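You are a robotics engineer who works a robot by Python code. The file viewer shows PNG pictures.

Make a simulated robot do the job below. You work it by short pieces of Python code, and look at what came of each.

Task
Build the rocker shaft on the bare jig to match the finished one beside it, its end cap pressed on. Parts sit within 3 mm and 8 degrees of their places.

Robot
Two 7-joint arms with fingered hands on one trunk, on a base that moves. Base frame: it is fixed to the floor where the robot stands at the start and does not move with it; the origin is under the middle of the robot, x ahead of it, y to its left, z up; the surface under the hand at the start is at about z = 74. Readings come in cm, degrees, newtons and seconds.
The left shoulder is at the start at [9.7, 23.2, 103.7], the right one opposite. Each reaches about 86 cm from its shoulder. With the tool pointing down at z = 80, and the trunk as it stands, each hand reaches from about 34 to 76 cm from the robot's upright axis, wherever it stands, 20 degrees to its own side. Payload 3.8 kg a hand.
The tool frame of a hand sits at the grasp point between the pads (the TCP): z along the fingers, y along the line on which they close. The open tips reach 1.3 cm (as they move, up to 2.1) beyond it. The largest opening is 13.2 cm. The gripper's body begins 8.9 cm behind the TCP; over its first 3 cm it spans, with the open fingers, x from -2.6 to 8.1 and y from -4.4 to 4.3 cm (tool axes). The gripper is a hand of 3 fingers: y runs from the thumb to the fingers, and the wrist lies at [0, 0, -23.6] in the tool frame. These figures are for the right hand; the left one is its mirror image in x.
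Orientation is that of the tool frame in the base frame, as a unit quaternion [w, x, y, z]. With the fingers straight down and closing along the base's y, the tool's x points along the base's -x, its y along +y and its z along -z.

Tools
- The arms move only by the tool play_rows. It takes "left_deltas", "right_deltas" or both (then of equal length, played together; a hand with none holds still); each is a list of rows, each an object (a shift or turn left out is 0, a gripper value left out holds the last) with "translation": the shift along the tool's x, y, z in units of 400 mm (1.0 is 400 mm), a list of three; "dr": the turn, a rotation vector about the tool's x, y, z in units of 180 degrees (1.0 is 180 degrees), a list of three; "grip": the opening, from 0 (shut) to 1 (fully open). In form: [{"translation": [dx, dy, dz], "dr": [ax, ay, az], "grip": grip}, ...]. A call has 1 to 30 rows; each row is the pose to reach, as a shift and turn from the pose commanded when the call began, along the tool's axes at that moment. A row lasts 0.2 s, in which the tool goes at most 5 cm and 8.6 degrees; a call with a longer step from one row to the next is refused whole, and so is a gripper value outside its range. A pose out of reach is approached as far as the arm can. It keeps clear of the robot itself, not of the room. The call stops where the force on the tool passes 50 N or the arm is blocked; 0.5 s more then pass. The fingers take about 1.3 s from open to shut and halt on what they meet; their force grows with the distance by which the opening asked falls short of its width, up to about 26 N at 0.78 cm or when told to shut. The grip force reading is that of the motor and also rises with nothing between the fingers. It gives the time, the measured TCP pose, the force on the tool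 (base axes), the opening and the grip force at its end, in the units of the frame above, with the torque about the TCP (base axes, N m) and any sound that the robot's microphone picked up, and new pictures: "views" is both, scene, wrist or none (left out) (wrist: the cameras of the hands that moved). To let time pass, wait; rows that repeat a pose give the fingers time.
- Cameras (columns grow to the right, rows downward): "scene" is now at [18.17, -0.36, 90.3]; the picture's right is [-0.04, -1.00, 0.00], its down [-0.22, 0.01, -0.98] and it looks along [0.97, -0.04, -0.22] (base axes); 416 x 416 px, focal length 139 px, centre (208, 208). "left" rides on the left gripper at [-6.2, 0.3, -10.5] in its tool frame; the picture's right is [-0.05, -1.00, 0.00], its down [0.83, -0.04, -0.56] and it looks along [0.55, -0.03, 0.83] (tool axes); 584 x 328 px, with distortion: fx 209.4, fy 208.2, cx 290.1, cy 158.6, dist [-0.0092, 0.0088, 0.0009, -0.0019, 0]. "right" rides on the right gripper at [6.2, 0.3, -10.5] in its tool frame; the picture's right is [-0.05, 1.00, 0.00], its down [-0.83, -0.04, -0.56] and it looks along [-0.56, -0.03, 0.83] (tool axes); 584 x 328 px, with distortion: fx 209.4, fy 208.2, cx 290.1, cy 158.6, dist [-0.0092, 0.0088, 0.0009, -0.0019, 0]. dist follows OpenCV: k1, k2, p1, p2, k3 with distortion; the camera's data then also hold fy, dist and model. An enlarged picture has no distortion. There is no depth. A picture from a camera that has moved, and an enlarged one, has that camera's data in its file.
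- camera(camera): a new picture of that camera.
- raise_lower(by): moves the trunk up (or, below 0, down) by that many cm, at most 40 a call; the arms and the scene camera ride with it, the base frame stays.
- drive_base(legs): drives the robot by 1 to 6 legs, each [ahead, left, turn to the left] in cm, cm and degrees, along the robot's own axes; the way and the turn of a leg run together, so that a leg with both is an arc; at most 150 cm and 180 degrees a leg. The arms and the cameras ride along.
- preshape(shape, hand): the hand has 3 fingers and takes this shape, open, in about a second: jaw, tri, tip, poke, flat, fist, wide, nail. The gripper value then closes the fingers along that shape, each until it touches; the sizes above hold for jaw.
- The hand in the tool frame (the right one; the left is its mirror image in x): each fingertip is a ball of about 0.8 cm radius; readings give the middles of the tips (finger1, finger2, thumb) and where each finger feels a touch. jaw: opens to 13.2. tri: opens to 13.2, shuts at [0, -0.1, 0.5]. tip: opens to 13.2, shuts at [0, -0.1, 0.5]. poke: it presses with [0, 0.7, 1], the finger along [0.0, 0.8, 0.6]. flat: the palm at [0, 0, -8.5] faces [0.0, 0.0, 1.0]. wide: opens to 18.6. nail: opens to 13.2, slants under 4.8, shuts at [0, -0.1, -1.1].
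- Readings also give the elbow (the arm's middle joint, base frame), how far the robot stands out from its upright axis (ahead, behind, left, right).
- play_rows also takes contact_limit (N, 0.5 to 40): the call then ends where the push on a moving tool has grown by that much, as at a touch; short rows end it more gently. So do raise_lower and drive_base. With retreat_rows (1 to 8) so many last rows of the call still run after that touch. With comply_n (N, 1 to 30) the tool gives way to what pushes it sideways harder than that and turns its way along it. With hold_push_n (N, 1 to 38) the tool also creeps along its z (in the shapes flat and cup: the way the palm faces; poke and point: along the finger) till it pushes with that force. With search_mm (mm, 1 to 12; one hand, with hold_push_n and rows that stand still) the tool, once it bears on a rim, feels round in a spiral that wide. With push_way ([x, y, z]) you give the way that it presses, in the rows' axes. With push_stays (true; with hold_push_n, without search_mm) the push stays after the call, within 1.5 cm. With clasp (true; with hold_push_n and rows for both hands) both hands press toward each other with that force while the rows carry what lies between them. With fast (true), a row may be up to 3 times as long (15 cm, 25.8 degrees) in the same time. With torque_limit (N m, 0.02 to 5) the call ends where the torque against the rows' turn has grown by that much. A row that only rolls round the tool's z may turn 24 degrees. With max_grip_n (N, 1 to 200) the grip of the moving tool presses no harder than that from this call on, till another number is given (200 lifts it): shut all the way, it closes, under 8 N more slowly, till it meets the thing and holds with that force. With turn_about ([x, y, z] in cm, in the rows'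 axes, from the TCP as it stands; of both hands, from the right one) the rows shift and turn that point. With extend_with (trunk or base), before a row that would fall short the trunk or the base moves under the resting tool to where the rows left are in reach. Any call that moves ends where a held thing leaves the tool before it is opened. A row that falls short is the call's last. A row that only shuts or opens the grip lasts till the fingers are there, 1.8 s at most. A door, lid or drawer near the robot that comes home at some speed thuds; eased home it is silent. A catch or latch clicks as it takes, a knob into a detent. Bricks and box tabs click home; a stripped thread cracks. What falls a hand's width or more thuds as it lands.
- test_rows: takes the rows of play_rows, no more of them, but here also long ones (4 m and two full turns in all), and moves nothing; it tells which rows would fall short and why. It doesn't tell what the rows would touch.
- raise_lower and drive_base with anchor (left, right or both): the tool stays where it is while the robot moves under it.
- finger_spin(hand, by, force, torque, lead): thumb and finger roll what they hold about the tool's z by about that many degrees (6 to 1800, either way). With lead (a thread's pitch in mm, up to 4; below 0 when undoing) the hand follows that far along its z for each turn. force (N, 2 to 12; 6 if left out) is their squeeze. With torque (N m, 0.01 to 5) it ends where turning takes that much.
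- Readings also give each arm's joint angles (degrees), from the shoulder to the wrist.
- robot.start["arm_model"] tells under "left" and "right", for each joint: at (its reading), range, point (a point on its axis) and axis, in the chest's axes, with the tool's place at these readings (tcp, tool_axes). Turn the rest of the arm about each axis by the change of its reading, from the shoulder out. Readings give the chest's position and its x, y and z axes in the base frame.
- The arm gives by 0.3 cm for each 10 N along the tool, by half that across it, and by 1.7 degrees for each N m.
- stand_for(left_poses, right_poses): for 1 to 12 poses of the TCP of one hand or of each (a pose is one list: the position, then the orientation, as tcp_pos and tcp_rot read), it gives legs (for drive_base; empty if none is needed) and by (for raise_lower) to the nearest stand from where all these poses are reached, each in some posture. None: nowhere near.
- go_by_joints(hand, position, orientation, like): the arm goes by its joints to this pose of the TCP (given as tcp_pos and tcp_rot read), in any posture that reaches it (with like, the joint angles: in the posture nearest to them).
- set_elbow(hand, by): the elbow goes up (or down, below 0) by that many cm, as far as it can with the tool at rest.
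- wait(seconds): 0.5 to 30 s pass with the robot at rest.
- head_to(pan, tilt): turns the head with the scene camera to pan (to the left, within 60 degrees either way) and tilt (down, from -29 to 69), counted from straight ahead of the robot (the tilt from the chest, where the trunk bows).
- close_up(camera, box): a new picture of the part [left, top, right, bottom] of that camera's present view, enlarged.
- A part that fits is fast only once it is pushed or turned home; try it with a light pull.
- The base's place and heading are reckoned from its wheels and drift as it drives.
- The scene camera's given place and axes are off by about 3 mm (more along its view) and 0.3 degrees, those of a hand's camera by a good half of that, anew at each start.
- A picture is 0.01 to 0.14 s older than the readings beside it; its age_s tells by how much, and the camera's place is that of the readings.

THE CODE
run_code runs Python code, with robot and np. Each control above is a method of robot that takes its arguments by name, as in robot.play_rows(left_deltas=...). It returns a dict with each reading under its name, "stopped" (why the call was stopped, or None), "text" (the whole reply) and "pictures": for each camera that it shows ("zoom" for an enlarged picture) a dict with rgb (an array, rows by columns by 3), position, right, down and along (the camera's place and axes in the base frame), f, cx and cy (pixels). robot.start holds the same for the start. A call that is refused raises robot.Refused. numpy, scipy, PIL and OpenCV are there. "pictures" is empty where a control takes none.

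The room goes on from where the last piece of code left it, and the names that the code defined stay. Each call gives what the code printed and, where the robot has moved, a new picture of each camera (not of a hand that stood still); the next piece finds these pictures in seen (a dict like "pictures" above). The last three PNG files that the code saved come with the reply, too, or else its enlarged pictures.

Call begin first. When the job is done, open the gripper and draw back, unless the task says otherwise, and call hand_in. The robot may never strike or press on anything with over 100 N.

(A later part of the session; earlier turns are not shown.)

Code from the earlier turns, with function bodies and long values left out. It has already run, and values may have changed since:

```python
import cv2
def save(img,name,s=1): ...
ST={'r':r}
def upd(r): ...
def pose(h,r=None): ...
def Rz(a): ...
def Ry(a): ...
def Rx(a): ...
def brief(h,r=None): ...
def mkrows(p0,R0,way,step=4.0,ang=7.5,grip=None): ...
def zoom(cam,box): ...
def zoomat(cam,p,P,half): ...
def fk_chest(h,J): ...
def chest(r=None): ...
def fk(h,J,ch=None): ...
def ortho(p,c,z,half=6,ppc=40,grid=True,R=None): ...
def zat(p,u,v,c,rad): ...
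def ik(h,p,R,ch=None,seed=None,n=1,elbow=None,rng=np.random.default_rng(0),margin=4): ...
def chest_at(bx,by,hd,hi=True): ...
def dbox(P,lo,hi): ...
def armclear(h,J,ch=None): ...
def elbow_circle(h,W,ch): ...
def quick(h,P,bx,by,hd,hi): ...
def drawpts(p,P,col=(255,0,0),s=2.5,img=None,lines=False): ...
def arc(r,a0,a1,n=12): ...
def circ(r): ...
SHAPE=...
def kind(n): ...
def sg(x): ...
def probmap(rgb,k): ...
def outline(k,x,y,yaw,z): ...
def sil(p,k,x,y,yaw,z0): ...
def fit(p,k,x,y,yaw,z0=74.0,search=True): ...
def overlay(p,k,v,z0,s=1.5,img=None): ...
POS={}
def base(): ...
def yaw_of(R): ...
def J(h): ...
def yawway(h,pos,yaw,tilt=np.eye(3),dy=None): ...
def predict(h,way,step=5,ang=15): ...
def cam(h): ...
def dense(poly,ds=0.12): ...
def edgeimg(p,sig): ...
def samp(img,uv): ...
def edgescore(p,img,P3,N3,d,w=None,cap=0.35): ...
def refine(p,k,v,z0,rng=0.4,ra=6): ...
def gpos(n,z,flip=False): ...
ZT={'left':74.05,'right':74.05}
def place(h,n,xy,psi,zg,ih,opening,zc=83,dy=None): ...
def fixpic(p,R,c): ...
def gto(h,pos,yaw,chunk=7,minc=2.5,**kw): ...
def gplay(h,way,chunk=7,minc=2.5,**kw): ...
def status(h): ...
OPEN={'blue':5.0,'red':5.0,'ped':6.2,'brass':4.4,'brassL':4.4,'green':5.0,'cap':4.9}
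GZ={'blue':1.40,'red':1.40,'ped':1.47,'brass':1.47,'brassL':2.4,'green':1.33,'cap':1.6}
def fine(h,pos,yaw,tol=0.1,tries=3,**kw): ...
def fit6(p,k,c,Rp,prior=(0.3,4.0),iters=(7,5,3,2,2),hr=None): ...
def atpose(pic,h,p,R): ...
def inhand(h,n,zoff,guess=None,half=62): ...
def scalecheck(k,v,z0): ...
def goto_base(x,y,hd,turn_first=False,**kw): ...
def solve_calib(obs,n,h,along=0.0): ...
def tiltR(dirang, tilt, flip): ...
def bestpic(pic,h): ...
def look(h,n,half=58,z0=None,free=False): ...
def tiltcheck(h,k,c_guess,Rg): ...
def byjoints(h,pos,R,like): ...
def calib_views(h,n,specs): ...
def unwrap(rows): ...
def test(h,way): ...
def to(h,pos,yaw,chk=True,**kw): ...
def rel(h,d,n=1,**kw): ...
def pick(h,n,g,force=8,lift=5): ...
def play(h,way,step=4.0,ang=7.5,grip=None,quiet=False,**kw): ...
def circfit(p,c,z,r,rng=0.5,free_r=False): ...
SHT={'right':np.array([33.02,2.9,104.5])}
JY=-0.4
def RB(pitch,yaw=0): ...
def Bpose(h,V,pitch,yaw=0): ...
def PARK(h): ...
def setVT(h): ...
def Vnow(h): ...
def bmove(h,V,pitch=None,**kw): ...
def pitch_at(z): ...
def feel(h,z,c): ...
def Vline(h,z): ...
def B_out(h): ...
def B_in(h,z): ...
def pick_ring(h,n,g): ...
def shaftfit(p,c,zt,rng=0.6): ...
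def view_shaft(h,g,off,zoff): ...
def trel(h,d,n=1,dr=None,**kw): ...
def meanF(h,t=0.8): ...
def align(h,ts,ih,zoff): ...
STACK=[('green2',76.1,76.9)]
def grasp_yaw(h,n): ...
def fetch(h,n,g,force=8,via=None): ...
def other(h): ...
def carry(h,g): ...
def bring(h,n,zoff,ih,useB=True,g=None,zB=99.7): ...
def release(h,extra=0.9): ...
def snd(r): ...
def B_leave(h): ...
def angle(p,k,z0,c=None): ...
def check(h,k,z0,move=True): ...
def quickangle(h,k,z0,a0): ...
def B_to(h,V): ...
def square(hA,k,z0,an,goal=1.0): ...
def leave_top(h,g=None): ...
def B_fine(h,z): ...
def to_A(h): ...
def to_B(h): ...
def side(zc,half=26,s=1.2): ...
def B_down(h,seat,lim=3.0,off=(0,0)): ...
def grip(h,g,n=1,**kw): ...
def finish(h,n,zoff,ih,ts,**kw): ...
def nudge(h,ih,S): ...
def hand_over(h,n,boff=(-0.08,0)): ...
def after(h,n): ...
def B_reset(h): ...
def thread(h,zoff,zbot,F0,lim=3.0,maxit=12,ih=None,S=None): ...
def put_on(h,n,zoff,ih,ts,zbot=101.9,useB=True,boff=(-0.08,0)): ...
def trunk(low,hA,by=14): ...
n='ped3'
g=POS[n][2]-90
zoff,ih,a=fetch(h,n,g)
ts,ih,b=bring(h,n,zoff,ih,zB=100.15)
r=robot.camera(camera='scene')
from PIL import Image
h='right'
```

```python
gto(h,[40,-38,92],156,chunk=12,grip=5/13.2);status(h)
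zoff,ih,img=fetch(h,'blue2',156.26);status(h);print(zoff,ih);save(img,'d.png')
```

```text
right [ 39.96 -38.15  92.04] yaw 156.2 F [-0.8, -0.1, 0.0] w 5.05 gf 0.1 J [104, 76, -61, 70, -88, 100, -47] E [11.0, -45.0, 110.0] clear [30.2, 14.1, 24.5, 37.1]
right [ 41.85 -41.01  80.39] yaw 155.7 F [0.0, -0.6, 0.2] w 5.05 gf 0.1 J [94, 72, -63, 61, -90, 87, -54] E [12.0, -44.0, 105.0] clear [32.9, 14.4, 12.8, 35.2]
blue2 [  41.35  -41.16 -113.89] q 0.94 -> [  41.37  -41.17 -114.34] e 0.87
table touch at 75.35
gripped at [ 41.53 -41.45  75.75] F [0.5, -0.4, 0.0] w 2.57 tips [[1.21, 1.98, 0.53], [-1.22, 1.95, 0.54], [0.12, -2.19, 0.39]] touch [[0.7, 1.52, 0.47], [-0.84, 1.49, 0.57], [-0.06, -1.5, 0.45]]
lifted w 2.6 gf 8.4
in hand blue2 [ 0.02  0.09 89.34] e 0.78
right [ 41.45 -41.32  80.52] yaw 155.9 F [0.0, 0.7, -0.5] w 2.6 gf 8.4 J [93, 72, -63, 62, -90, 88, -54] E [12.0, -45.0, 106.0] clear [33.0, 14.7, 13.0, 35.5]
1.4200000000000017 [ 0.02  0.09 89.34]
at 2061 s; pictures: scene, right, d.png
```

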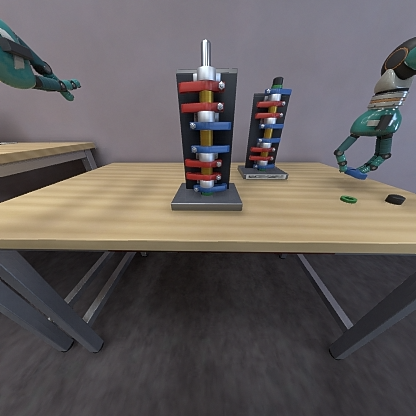

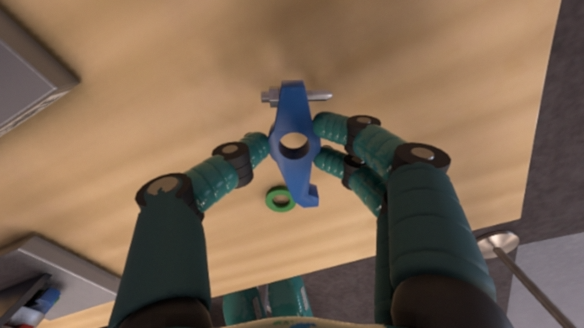

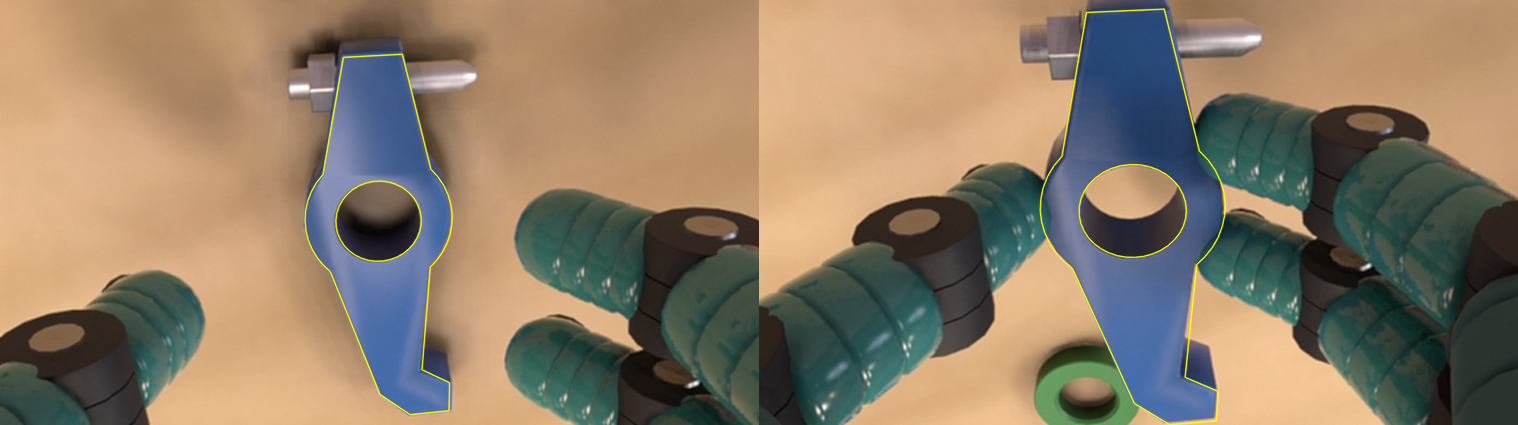

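```python
gto(h,[38,-36,97],156,chunk=12,step=3)
trunk(False,'right');status(h)
ts,ih,img=bring(h,'blue2',zoff,ih,useB=False);print(ts,ih);save(img,'d.png')
```

```text
chest [-21.52, 2.2, 118.04] None [-20.06, 2.2, 0.2]
right [ 37.89 -35.96  97.06] yaw 155.9 F [-0.3, 0.7, -0.4] w 2.56 gf 7.9 J [84, 61, -69, 58, -88, 90, -50] E [9.0, -41.0, 120.0] clear [28.1, 14.8, 29.4, 39.1]
in hand blue2 [ 0.06  0.08 87.79] e 0.73
shaft in tool [ 4.77 -2.43  3.48] expected [ 4.71 -2.43  3.48] world [ 33.07   2.95 104.5 ] e 0.90 tilt [-0.    0.16]
right [ 35.68  -1.73 107.97] yaw -87.9 F [-0.2, -0.4, -0.5] w 2.46 gf 8.7 J [104, 29, -66, 56, -87, 102, -132] E [15.0, -22.0, 125.0] clear [9.7, 20.9, 40.3, 41.3]
[ 4.77 -2.43  3.48] [ 0.06  0.08 87.79]
at 2075 s; pictures: scene, right, left, d.png
```

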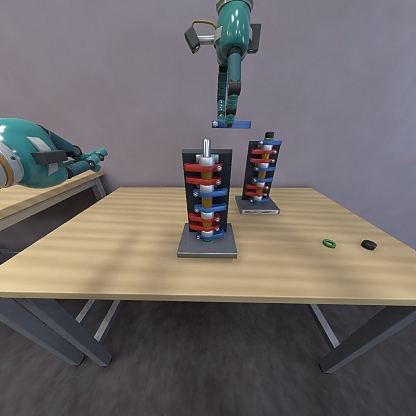

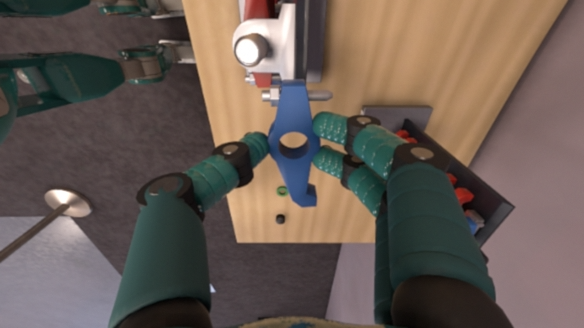

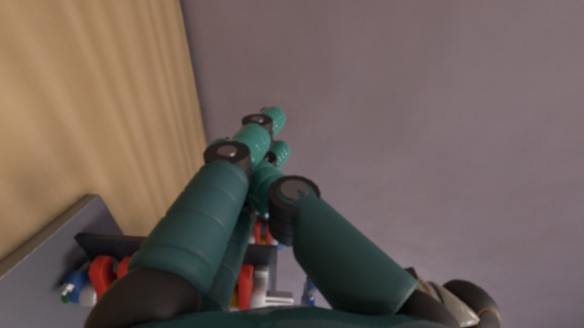

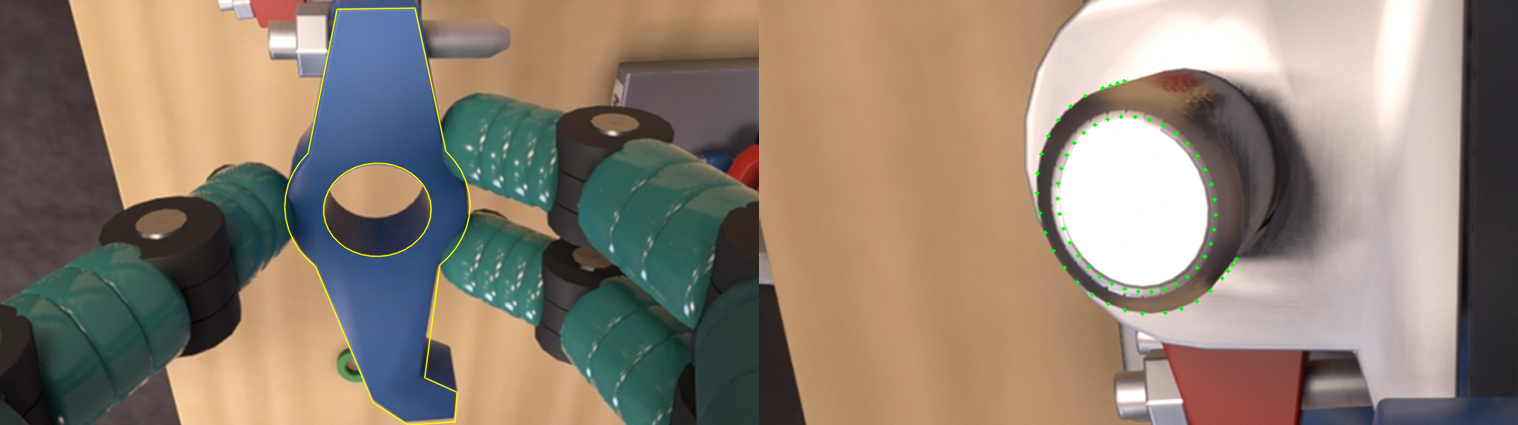

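```python
put_on(h,'blue2',zoff,ih,ts,zbot=101.4,useB=False);status(h);save(side(101.5,16),'d.png')
```

```text
aligned at [ 33.03   3.1  106.17] F0 [ 0.21  0.16 -0.99]
rest error [-0.03 -0.24]
rest error [-0.1   0.08]
  bottom 104.70 xy [33.1   2.79] dF [-0.08 -0.05  0.53] w 2.46 chest 118.04
  bottom 103.62 xy [33.02  2.65] dF [-2.78  1.05  0.76] w 2.44 chest 118.04
  bottom 101.59 xy [32.95  2.72] dF [1.59 1.67 1.16] w 2.42 chest 118.04
  bottom 101.28 xy [33.07  2.8 ] dF [-0.63 -0.54  0.75] w 2.43 chest 118.04
right [ 33.07   2.8  102.7 ] yaw -87.9 F [-0.2, 0.1, -1.1] w 2.43 gf 8.5 J [100, 25, -68, 63, -89, 97, -123] E [15.0, -21.0, 122.0] clear [4.5, 22.9, 35.1, 44.0]
at 2090 s; pictures: scene, right, d.png
```

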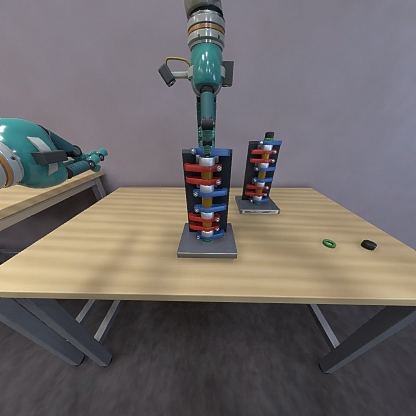

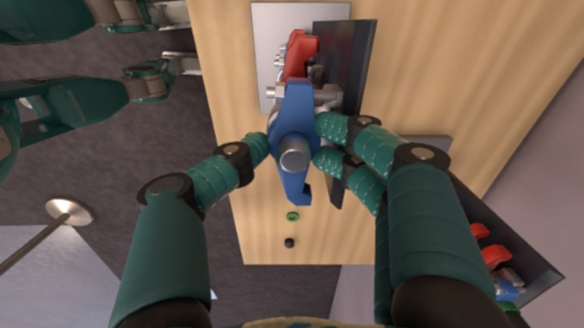

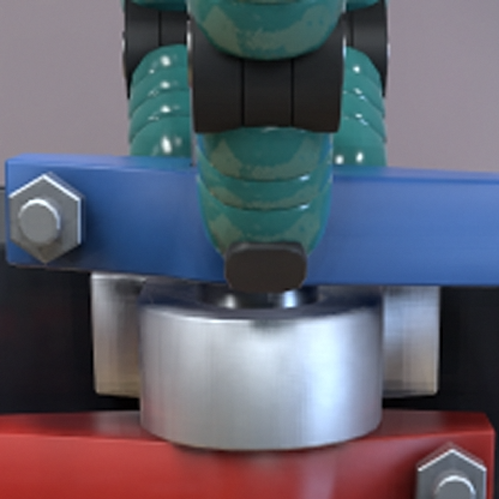

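```python
ih3,a=inhand(h,'blue2',zoff,[ih[0],ih[1],ih[2]-3]);print(ih3,'world angle',yaw_of(pose(h)[1])+ih3[2]-JY)
p=cam(h);z=bestpic(zoomat(h,p,[33,2.9,102.3],75),h);v,q=angle(z,'blue',101.28);print(v,q)
save(np.hstack([a,overlay(z,'blue',v,101.28,1.3)]),'d.png')
```

```text
in hand blue2 [ 0.32  0.1  82.65] e 0.48
[ 0.32  0.1  82.65] world angle -4.842475849913333
[33.07  3.19 -5.36] 0.4968052670485456
at 2090 s; pictures: d.png
```

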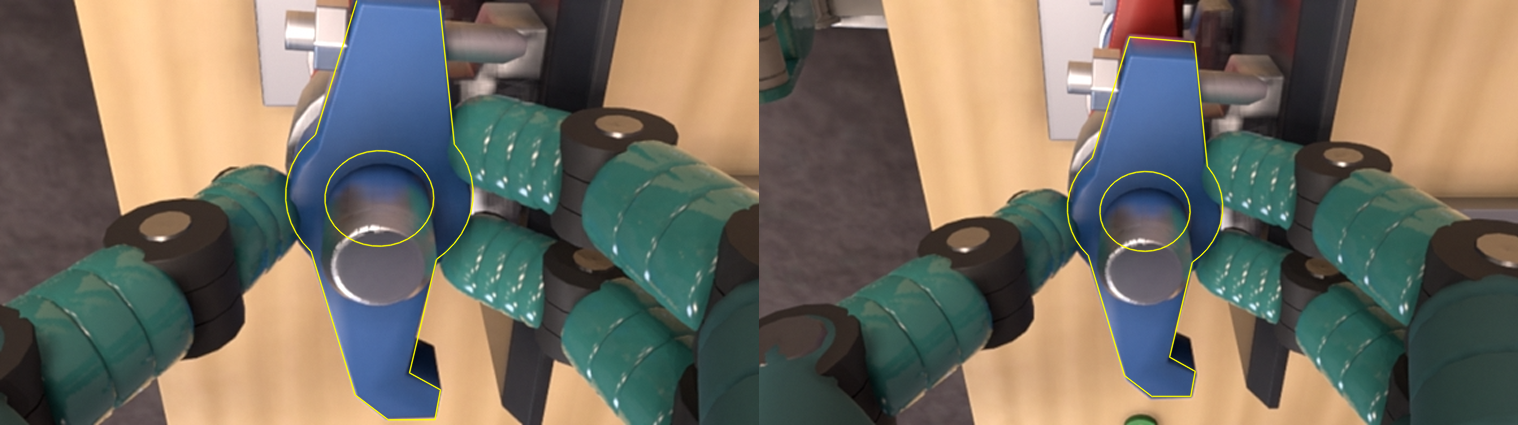

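```python
def turnz(h,deg,n=4,about=None,**kw):
    p,R=pose(h);rv=R.T@np.array([0,0,1.0])*deg/180
    if about is not None: kw['turn_about']=[float(x) for x in about]
    return upd(robot.play_rows(**{h+'_deltas':[{'dr':[float(x) for x in rv*(i+1)/n]} for i in range(n)]},**kw))
r=turnz(h,5.0,5,about=[0.06,0.08,0]);print(r['stopped']);print(meanF(h));status(h)
p=cam(h);z=bestpic(zoomat(h,p,[33,2.9,102.3],75),h)
for z0 in (101.28,101.0,100.7):
    v,q=angle(z,'blue',z0);print(z0,v,q)
save(np.hstack([overlay(z,'blue',v,z0,1.3),cv2.resize(side(101.5,20),(425,425))]),'d.png')
```

```text
None
[-2.46 -0.39 -1.3 ]
right [ 33.1    2.77 102.79] yaw -82.9 F [-2.2, 0.4, -2.2] w 2.49 gf 7.9 J [100, 25, -68, 62, -89, 97, -129] E [15.0, -21.0, 123.0] clear [4.6, 23.0, 35.2, 43.9]
101.28 [33.1   2.85 -0.44] 0.5235385832745245
101.0 [33.12  2.7  -0.53] 0.5368301092916838
100.7 [33.15  2.55 -1.69] 0.4905865849242357
at 2092 s; pictures: scene, right, d.png
```

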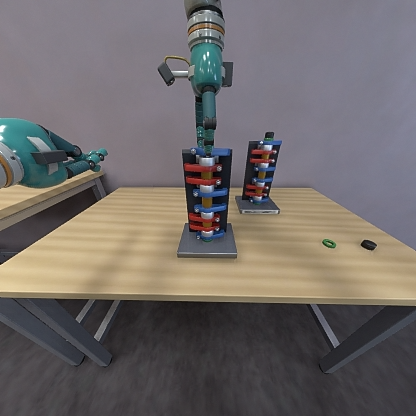

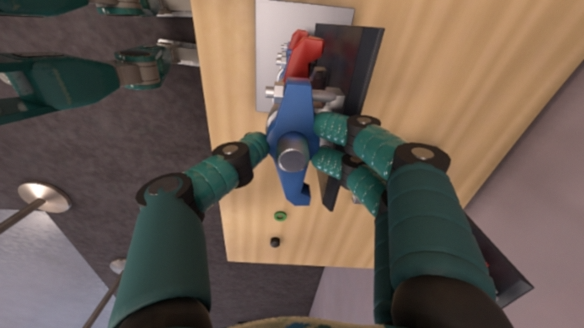

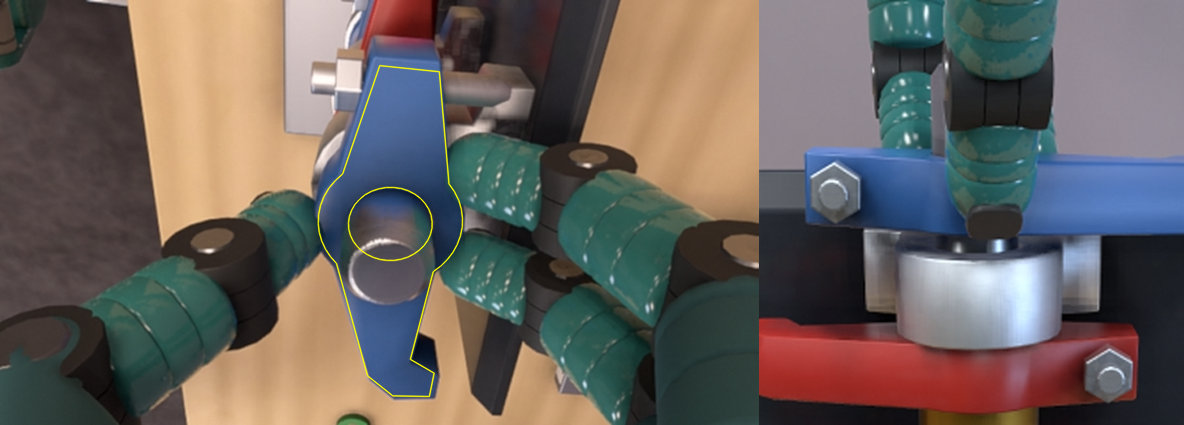

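```python
rel(h,[-0.09,0,0],1);print(meanF(h),pose(h)[0])
r=rel(h,[0,0,-0.3],3,contact_limit=2);print(r['stopped'],meanF(h),pose(h)[0])
release(h,0.7);STACK.append(('blue2',100.7,102.1));status(h)
an,a=check(h,'blue',100.7)
save(np.hstack([a,cv2.resize(side(101.5,22),(425,425))]),'d.png')
```

```text
[-1.2   0.01 -0.77] [ 33.08   2.77 102.77]
None [-0.2   0.19 -0.21] [ 33.09   2.76 102.4 ]
right [ 32.86   2.85 108.34] yaw -83.0 F [-0.3, -0.2, 0.3] w 3.42 gf 0.1 J [106, 25, -66, 59, -86, 102, -130] E [15.0, -20.0, 125.0] clear [10.2, 25.4, 40.8, 44.2]
blue at z0 100.7 pose [33.18  2.8  -2.38] angle to jig -2.0 e 0.66
at 2100 s; pictures: scene, right, d.png
```

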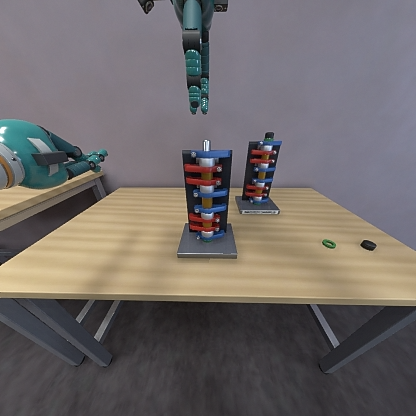

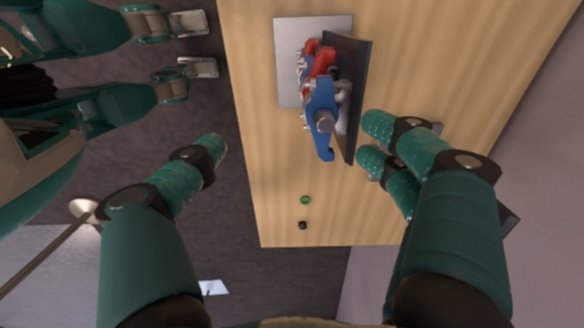

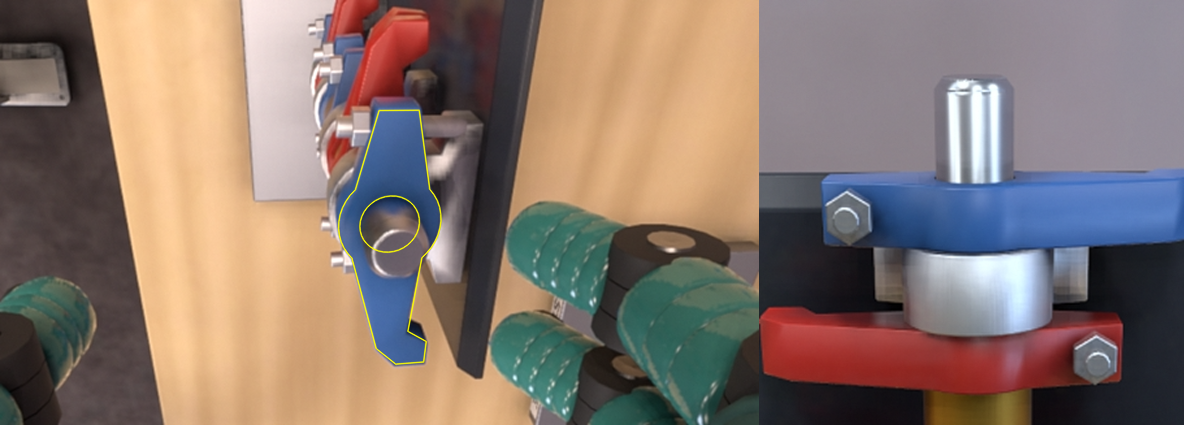

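```python
leave_top(h)
gto(h,[34,-30,100],-120,chunk=12);trunk(True,'right',by=12)
upd(robot.preshape(shape='nail',hand=h));grip(h,4.5/13.2)
gto(h,[33,-36,80.5],-110,chunk=12);status(h)
a=look(h,'green1');print(ST['r'][h+'_fingertips']);save(a,'d.png')
```

```text
chest [-15.47, 2.14, 105.89] None [-20.05, 2.2, 0.2]
right [ 32.6  -35.94  80.64] yaw -110.2 F [-0.3, 0.0, -0.1] w 4.38 gf 0.2 J [89, 86, -63, 95, -87, 84, -128] E [6.0, -49.0, 107.0] clear [27.5, 18.6, 13.2, 44.1]
green1 [ 32.77 -35.62   0.  ] q 0.90 -> [ 32.8  -35.55   0.  ] e 0.79
[[1.17, 3.11, -1.12], [-1.19, 3.1, -1.15], [0.0, -3.16, -1.23]]
at 2114 s; pictures: scene, right, left, d.png
```

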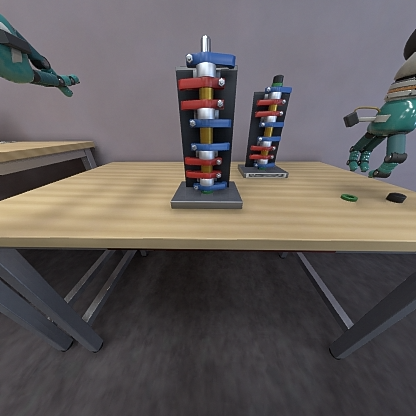

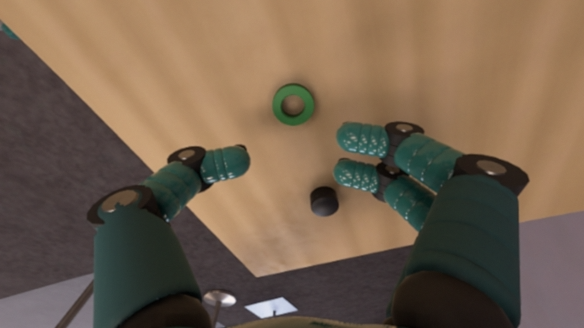

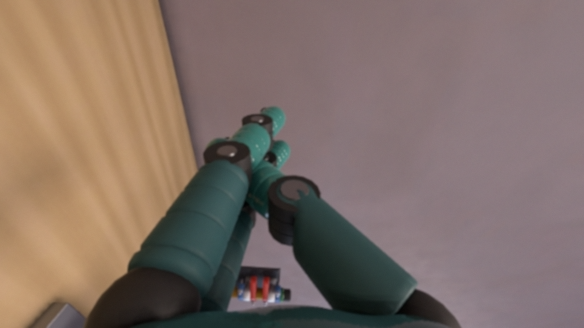

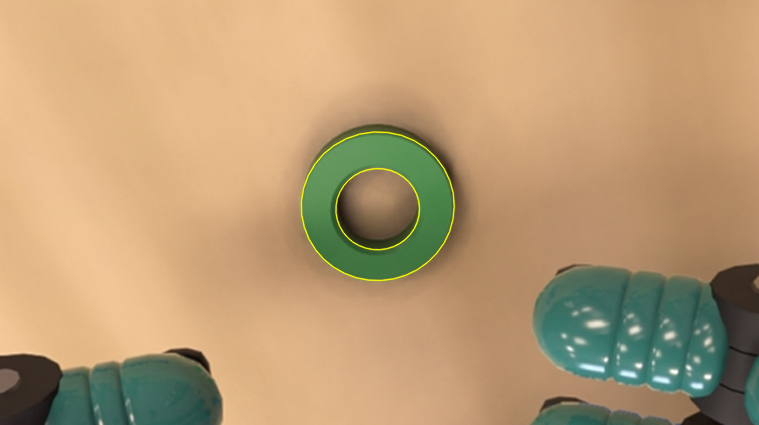

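```python
ih,a=pick_ring(h,'green1',-110);zoff=-0.35;status(h);print(ih);save(a,'d.png')
```

```text
touch [ 32.79 -35.5   73.82] True
[[1.19, 1.8, -1.08], [-1.16, 2.14, -1.14], [0.03, -2.55, -1.25]] [[0.87, 1.19, -1.07], [-1.01, 1.64, -0.71], [-0.02, -1.98, -0.76]]
w 2.49 [[0.81, 1.3, -0.96], [-0.72, 1.64, -0.97], [-0.11, -1.68, -1.03]]
in hand green1 [-0.14 -0.07  0.  ] e 0.61
right [ 32.82 -35.52  78.23] yaw -110.2 F [-0.2, 0.3, -0.4] w 2.49 gf 5.0 J [88, 85, -65, 96, -88, 80, -127] E [6.0, -49.0, 107.0] clear [27.1, 18.6, 10.7, 44.3]
[-0.14 -0.07  0.  ]
at 2124 s; pictures: scene, right, d.png
```

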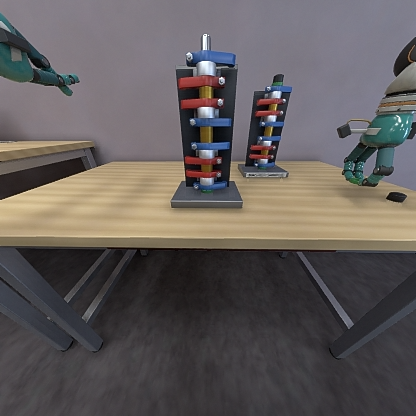

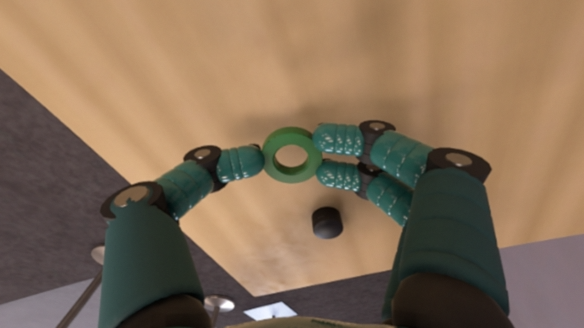

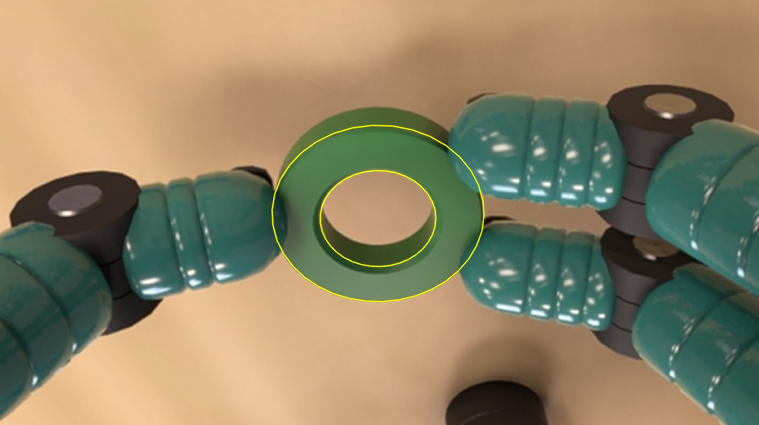

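```python
gto(h,[33,-34,97],-110,chunk=12,step=2.5)
trunk(False,'right');status(h)
ts,ih,img=bring(h,'green1',zoff,ih,useB=False,g=-90);print(ts,ih,ST['r'].get(h+'_touch'));save(img,'d.png')
```

```text
chest [-21.3, 2.02, 118.0] None [-20.05, 2.2, 0.2]
right [ 33.21 -34.2   97.01] yaw -110.0 F [-0.4, 1.0, 0.2] w 2.37 gf 4.9 J [84, 70, -72, 78, -85, 88, -133] E [5.0, -45.0, 122.0] clear [26.5, 18.3, 29.5, 43.8]
in hand green1 [-0.14 -0.08  0.  ] e 0.73
shaft in tool [4.41 0.02 1.46] expected [ 4.39 -0.08  1.46] world [ 33.18   2.92 104.5 ] e 0.64 tilt [-0.32 -0.16]
right [ 33.17  -1.49 105.97] yaw -90.0 F [0.0, -0.1, -0.8] w 2.44 gf 4.8 J [104, 33, -71, 67, -83, 98, -123] E [14.0, -24.0, 126.0] clear [8.1, 22.2, 38.7, 43.8]
[4.41 0.02 1.46] [-0.14 -0.08  0.  ] [[0.79, 1.28, -0.91], [-0.83, 1.48, -1.01], [-0.08, -1.7, -0.99]]
at 2136 s; pictures: scene, right, left, d.png
```

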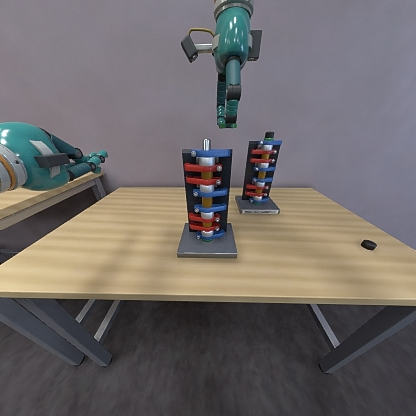

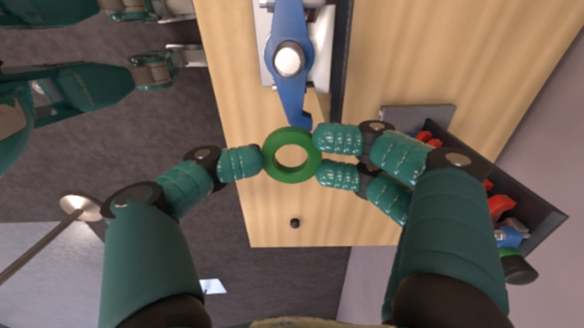

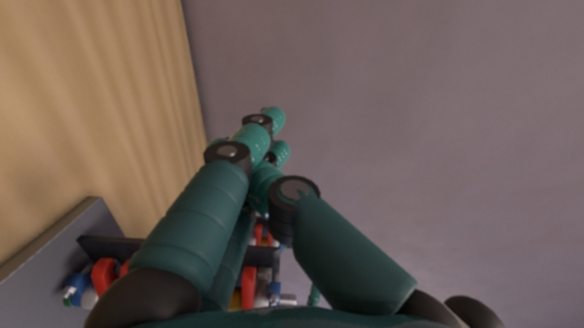

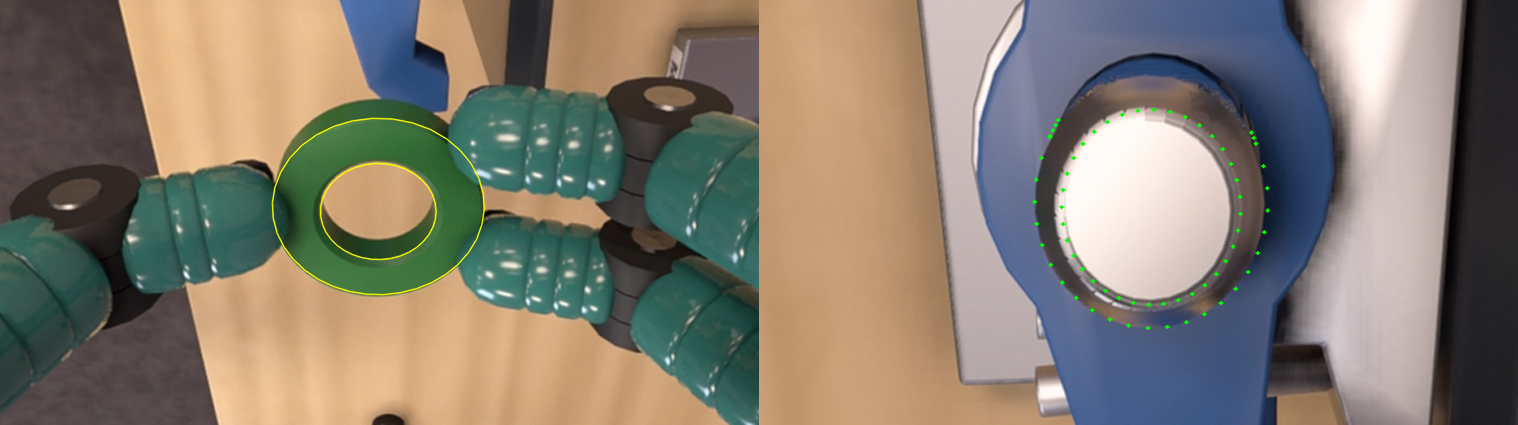

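```python
p,R=pose(h);Sw=(0.5*(p+R@ts)+0.5*SHT[h])[:2]
F0=align(h,ts,ih,zoff);nudge(h,ih,Sw);status(h)
p=cam(h);z=zoomat(h,p,[33.1,2.9,104.8],45)
save(np.hstack([cv2.resize(z['rgb'],(759,425)),cv2.resize(side(104.5,16),(425,425))]),'d.png')
```

```text
aligned at [ 32.82   2.96 104.62] F0 [-0.13  0.24 -0.46]
rest error [0.39 0.09]
rest error [ 0.02 -0.13]
rest error [-0.15  0.13]
right [ 33.25   3.11 104.62] yaw -90.0 F [-0.3, 0.0, -0.3] w 2.48 gf 5.0 J [105, 25, -72, 60, -84, 96, -123] E [15.0, -20.0, 125.0] clear [6.5, 23.5, 37.1, 43.6]
at 2142 s; pictures: scene, right, d.png
```

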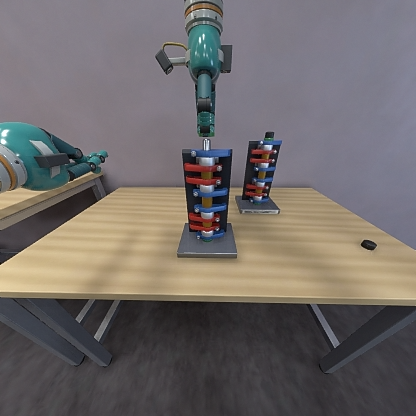

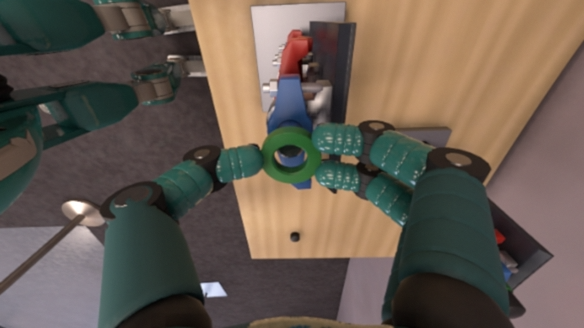

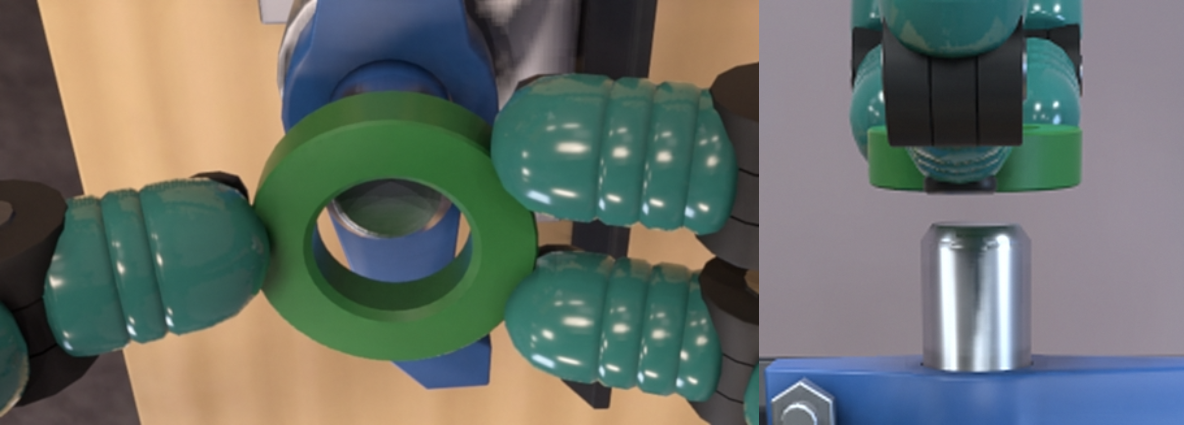

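```python
ok=thread(h,zoff,102.35,F0,lim=2.0,ih=ih,S=Sw);print(ok);status(h)
p=cam(h);z=zoomat(h,p,[33.1,2.9,102.8],45)
save(np.hstack([cv2.resize(z['rgb'],(759,425)),cv2.resize(side(103,16),(425,425))]),'d.png')
```

```text
bottom 104.97 xy [33.25  3.11] dF [0.02 0.13 0.23] w 2.48 chest 118.15
  bottom 103.69 xy [33.24  3.02] dF [-1.62  0.07  0.12] w 2.49 chest 118.15
  bottom 102.35 xy [33.24  2.97] dF [ 0.43 -0.07  0.76] w 2.49 chest 118.15
True
right [ 33.24   2.97 102.  ] yaw -90.0 F [-0.1, 1.2, -0.5] w 2.49 gf 4.9 J [102, 25, -73, 61, -85, 94, -122] E [15.0, -21.0, 123.0] clear [3.9, 22.7, 34.5, 43.7]
at 2151 s; pictures: scene, right, d.png
```

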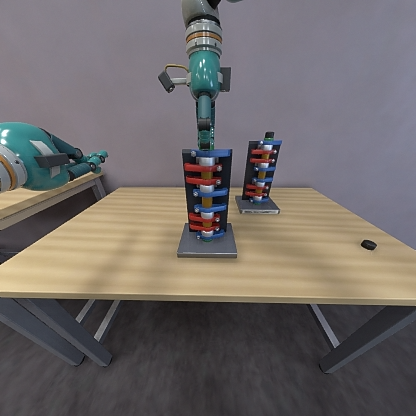

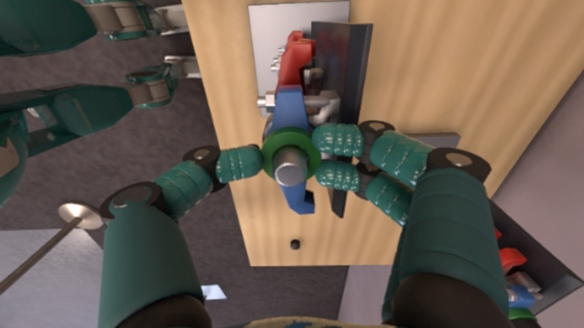

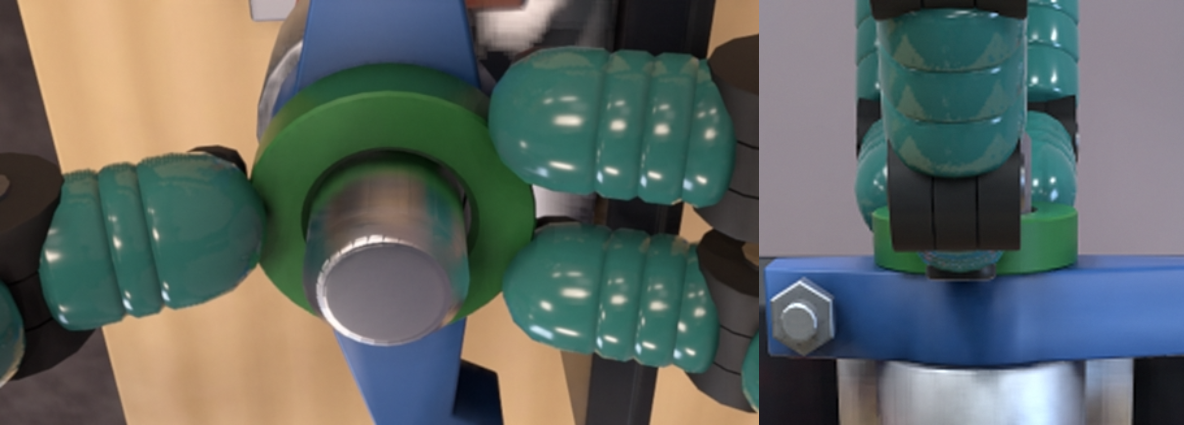

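```python
r=grip(h,4.0/13.2);snd(r);print(r[h+'_wrist_force'])
rel(h,[0,0,1.0],4);rel(h,[0,0,6.0],4);STACK.append(('green1',102.1,102.9))
upd(robot.preshape(shape='jaw',hand=h))
an,a=check(h,'blue',100.7)
sp=cam('scene');zs=zoomat('scene',sp,[57,-19,102.5],16)
save(np.hstack([a,cv2.resize(side(102.5,18),(425,425)),cv2.resize(zs['rgb'],(425,425))]),'d.png')
```

```text
[-0.3, 0.5, 0.6]
blue at z0 100.7 pose [33.05  2.63 -0.5 ] angle to jig -0.1 e 0.53
at 2157 s; pictures: scene, right, d.png
```

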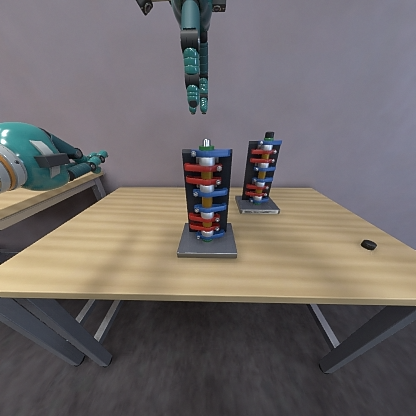

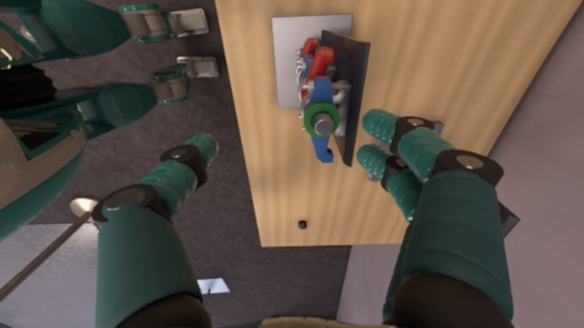

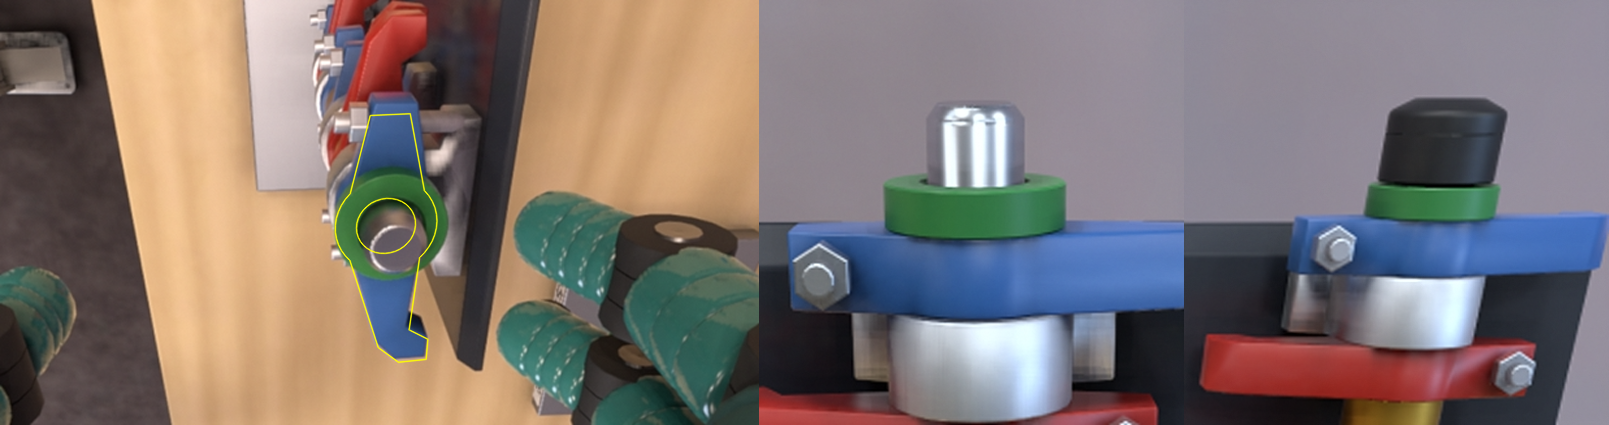

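```python
leave_top(h)
sp=cam('scene')
def strip(c,zs,half):
    return np.vstack([cv2.resize(zoomat('scene',sp,[c[0],c[1],z],half)['rgb'],(500,500),interpolation=cv2.INTER_CUBIC) for z in zs])
A=strip([33,2.7],[97.5,83],36);B=strip([57,-19],[97.5,83],29)
save(np.hstack([A,B]),'d.png')
```

```text
at 2159 s; pictures: scene, right, d.png
```

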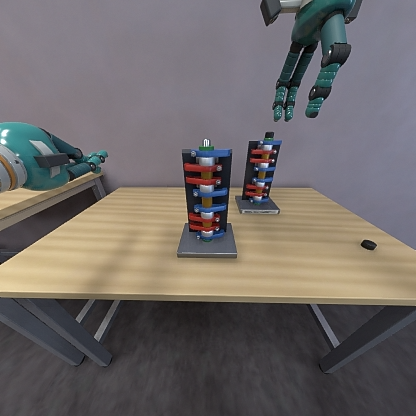

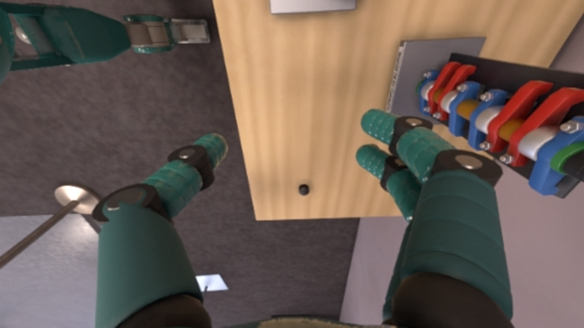

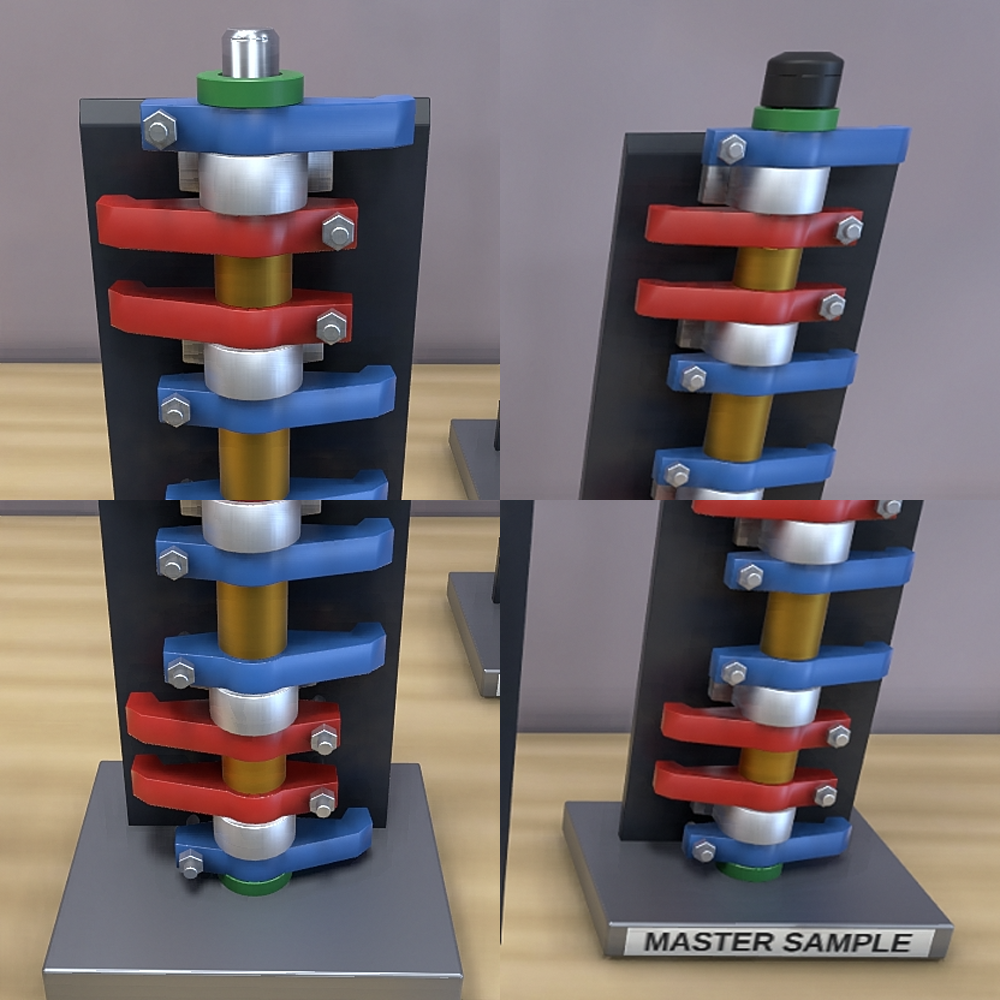

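```python
print(SHAPE['blue'])
sp=cam('scene');ims=[]
for n,z0,z1 in STACK:
    k=kind(n)
    if k in('blue','red'):
        D=np.linalg.norm(sp['position']-[33,2.7,z0]);z=zoomat('scene',sp,[33,2.7,z0+0.7],max(14,139*5.5/D))
        v,q=angle(z,k,z0,c=[33,2.7]);print(n,z0,v,'%.2f'%q);ims.append(cv2.resize(overlay(z,k,v,z0,1.0),(400,400)))
print(sp['position'])
save(np.vstack([np.hstack(ims[:4]),np.hstack(ims[4:])]),'d.png')
```

```text
(array([[ 1.13, -1.13],
       [ 1.28, -0.96],
       [ 1.4 , -0.77],
       [ 1.5 , -0.56],
       [ 1.56, -0.34],
       [ 1.6 , -0.11],
       [ 1.6 ,  0.11],
       [ 1.56,  0.34],
       [ 1.5 ,  0.56],
       [ 1.4 ,  0.77],
       [ 1.28,  0.96],
       [ 1.13,  1.13],
       [ 0.57,  3.43],
       [-0.57,  3.43],
       [-1.13,  1.13],
       [-1.28,  0.96],
       [-1.4 ,  0.77],
       [-1.5 ,  0.56],
       [-1.56,  0.34],
       [-1.6 ,  0.11],
       [-1.6 , -0.11],
       [-1.56, -0.34],
       [-1.5 , -0.56],
       [-1.4 , -0.77],
       [-1.28, -0.96],
       [-1.13, -1.13],
       [-0.11, -4.61],
       [ 0.64, -5.28],
       [ 1.63, -5.2 ],
       [ 1.63, -4.33],
       [ 0.94, -3.91]]), 1.4, 0.93)
blue1 76.9 [33.08  2.56  4.89] 0.39
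red3 80.1 [33.32  2.46  2.57] 0.46
red4 83.3 [33.22  2.47  0.65] 0.37
blue3 86.5 [33.26  3.    1.54] 0.41
blue4 91.10000000000001 [33.36  2.64 -0.83] 0.38
red2 94.30000000000001 [ 32.95   2.94 -12.84] 0.39
red1 97.50000000000001 [32.96  2.93 -8.01] 0.37
blue2 100.7 [32.36  3.01  1.45] 0.22
[ -0.11   2.18 106.44]
at 2159 s; pictures: d.png
```

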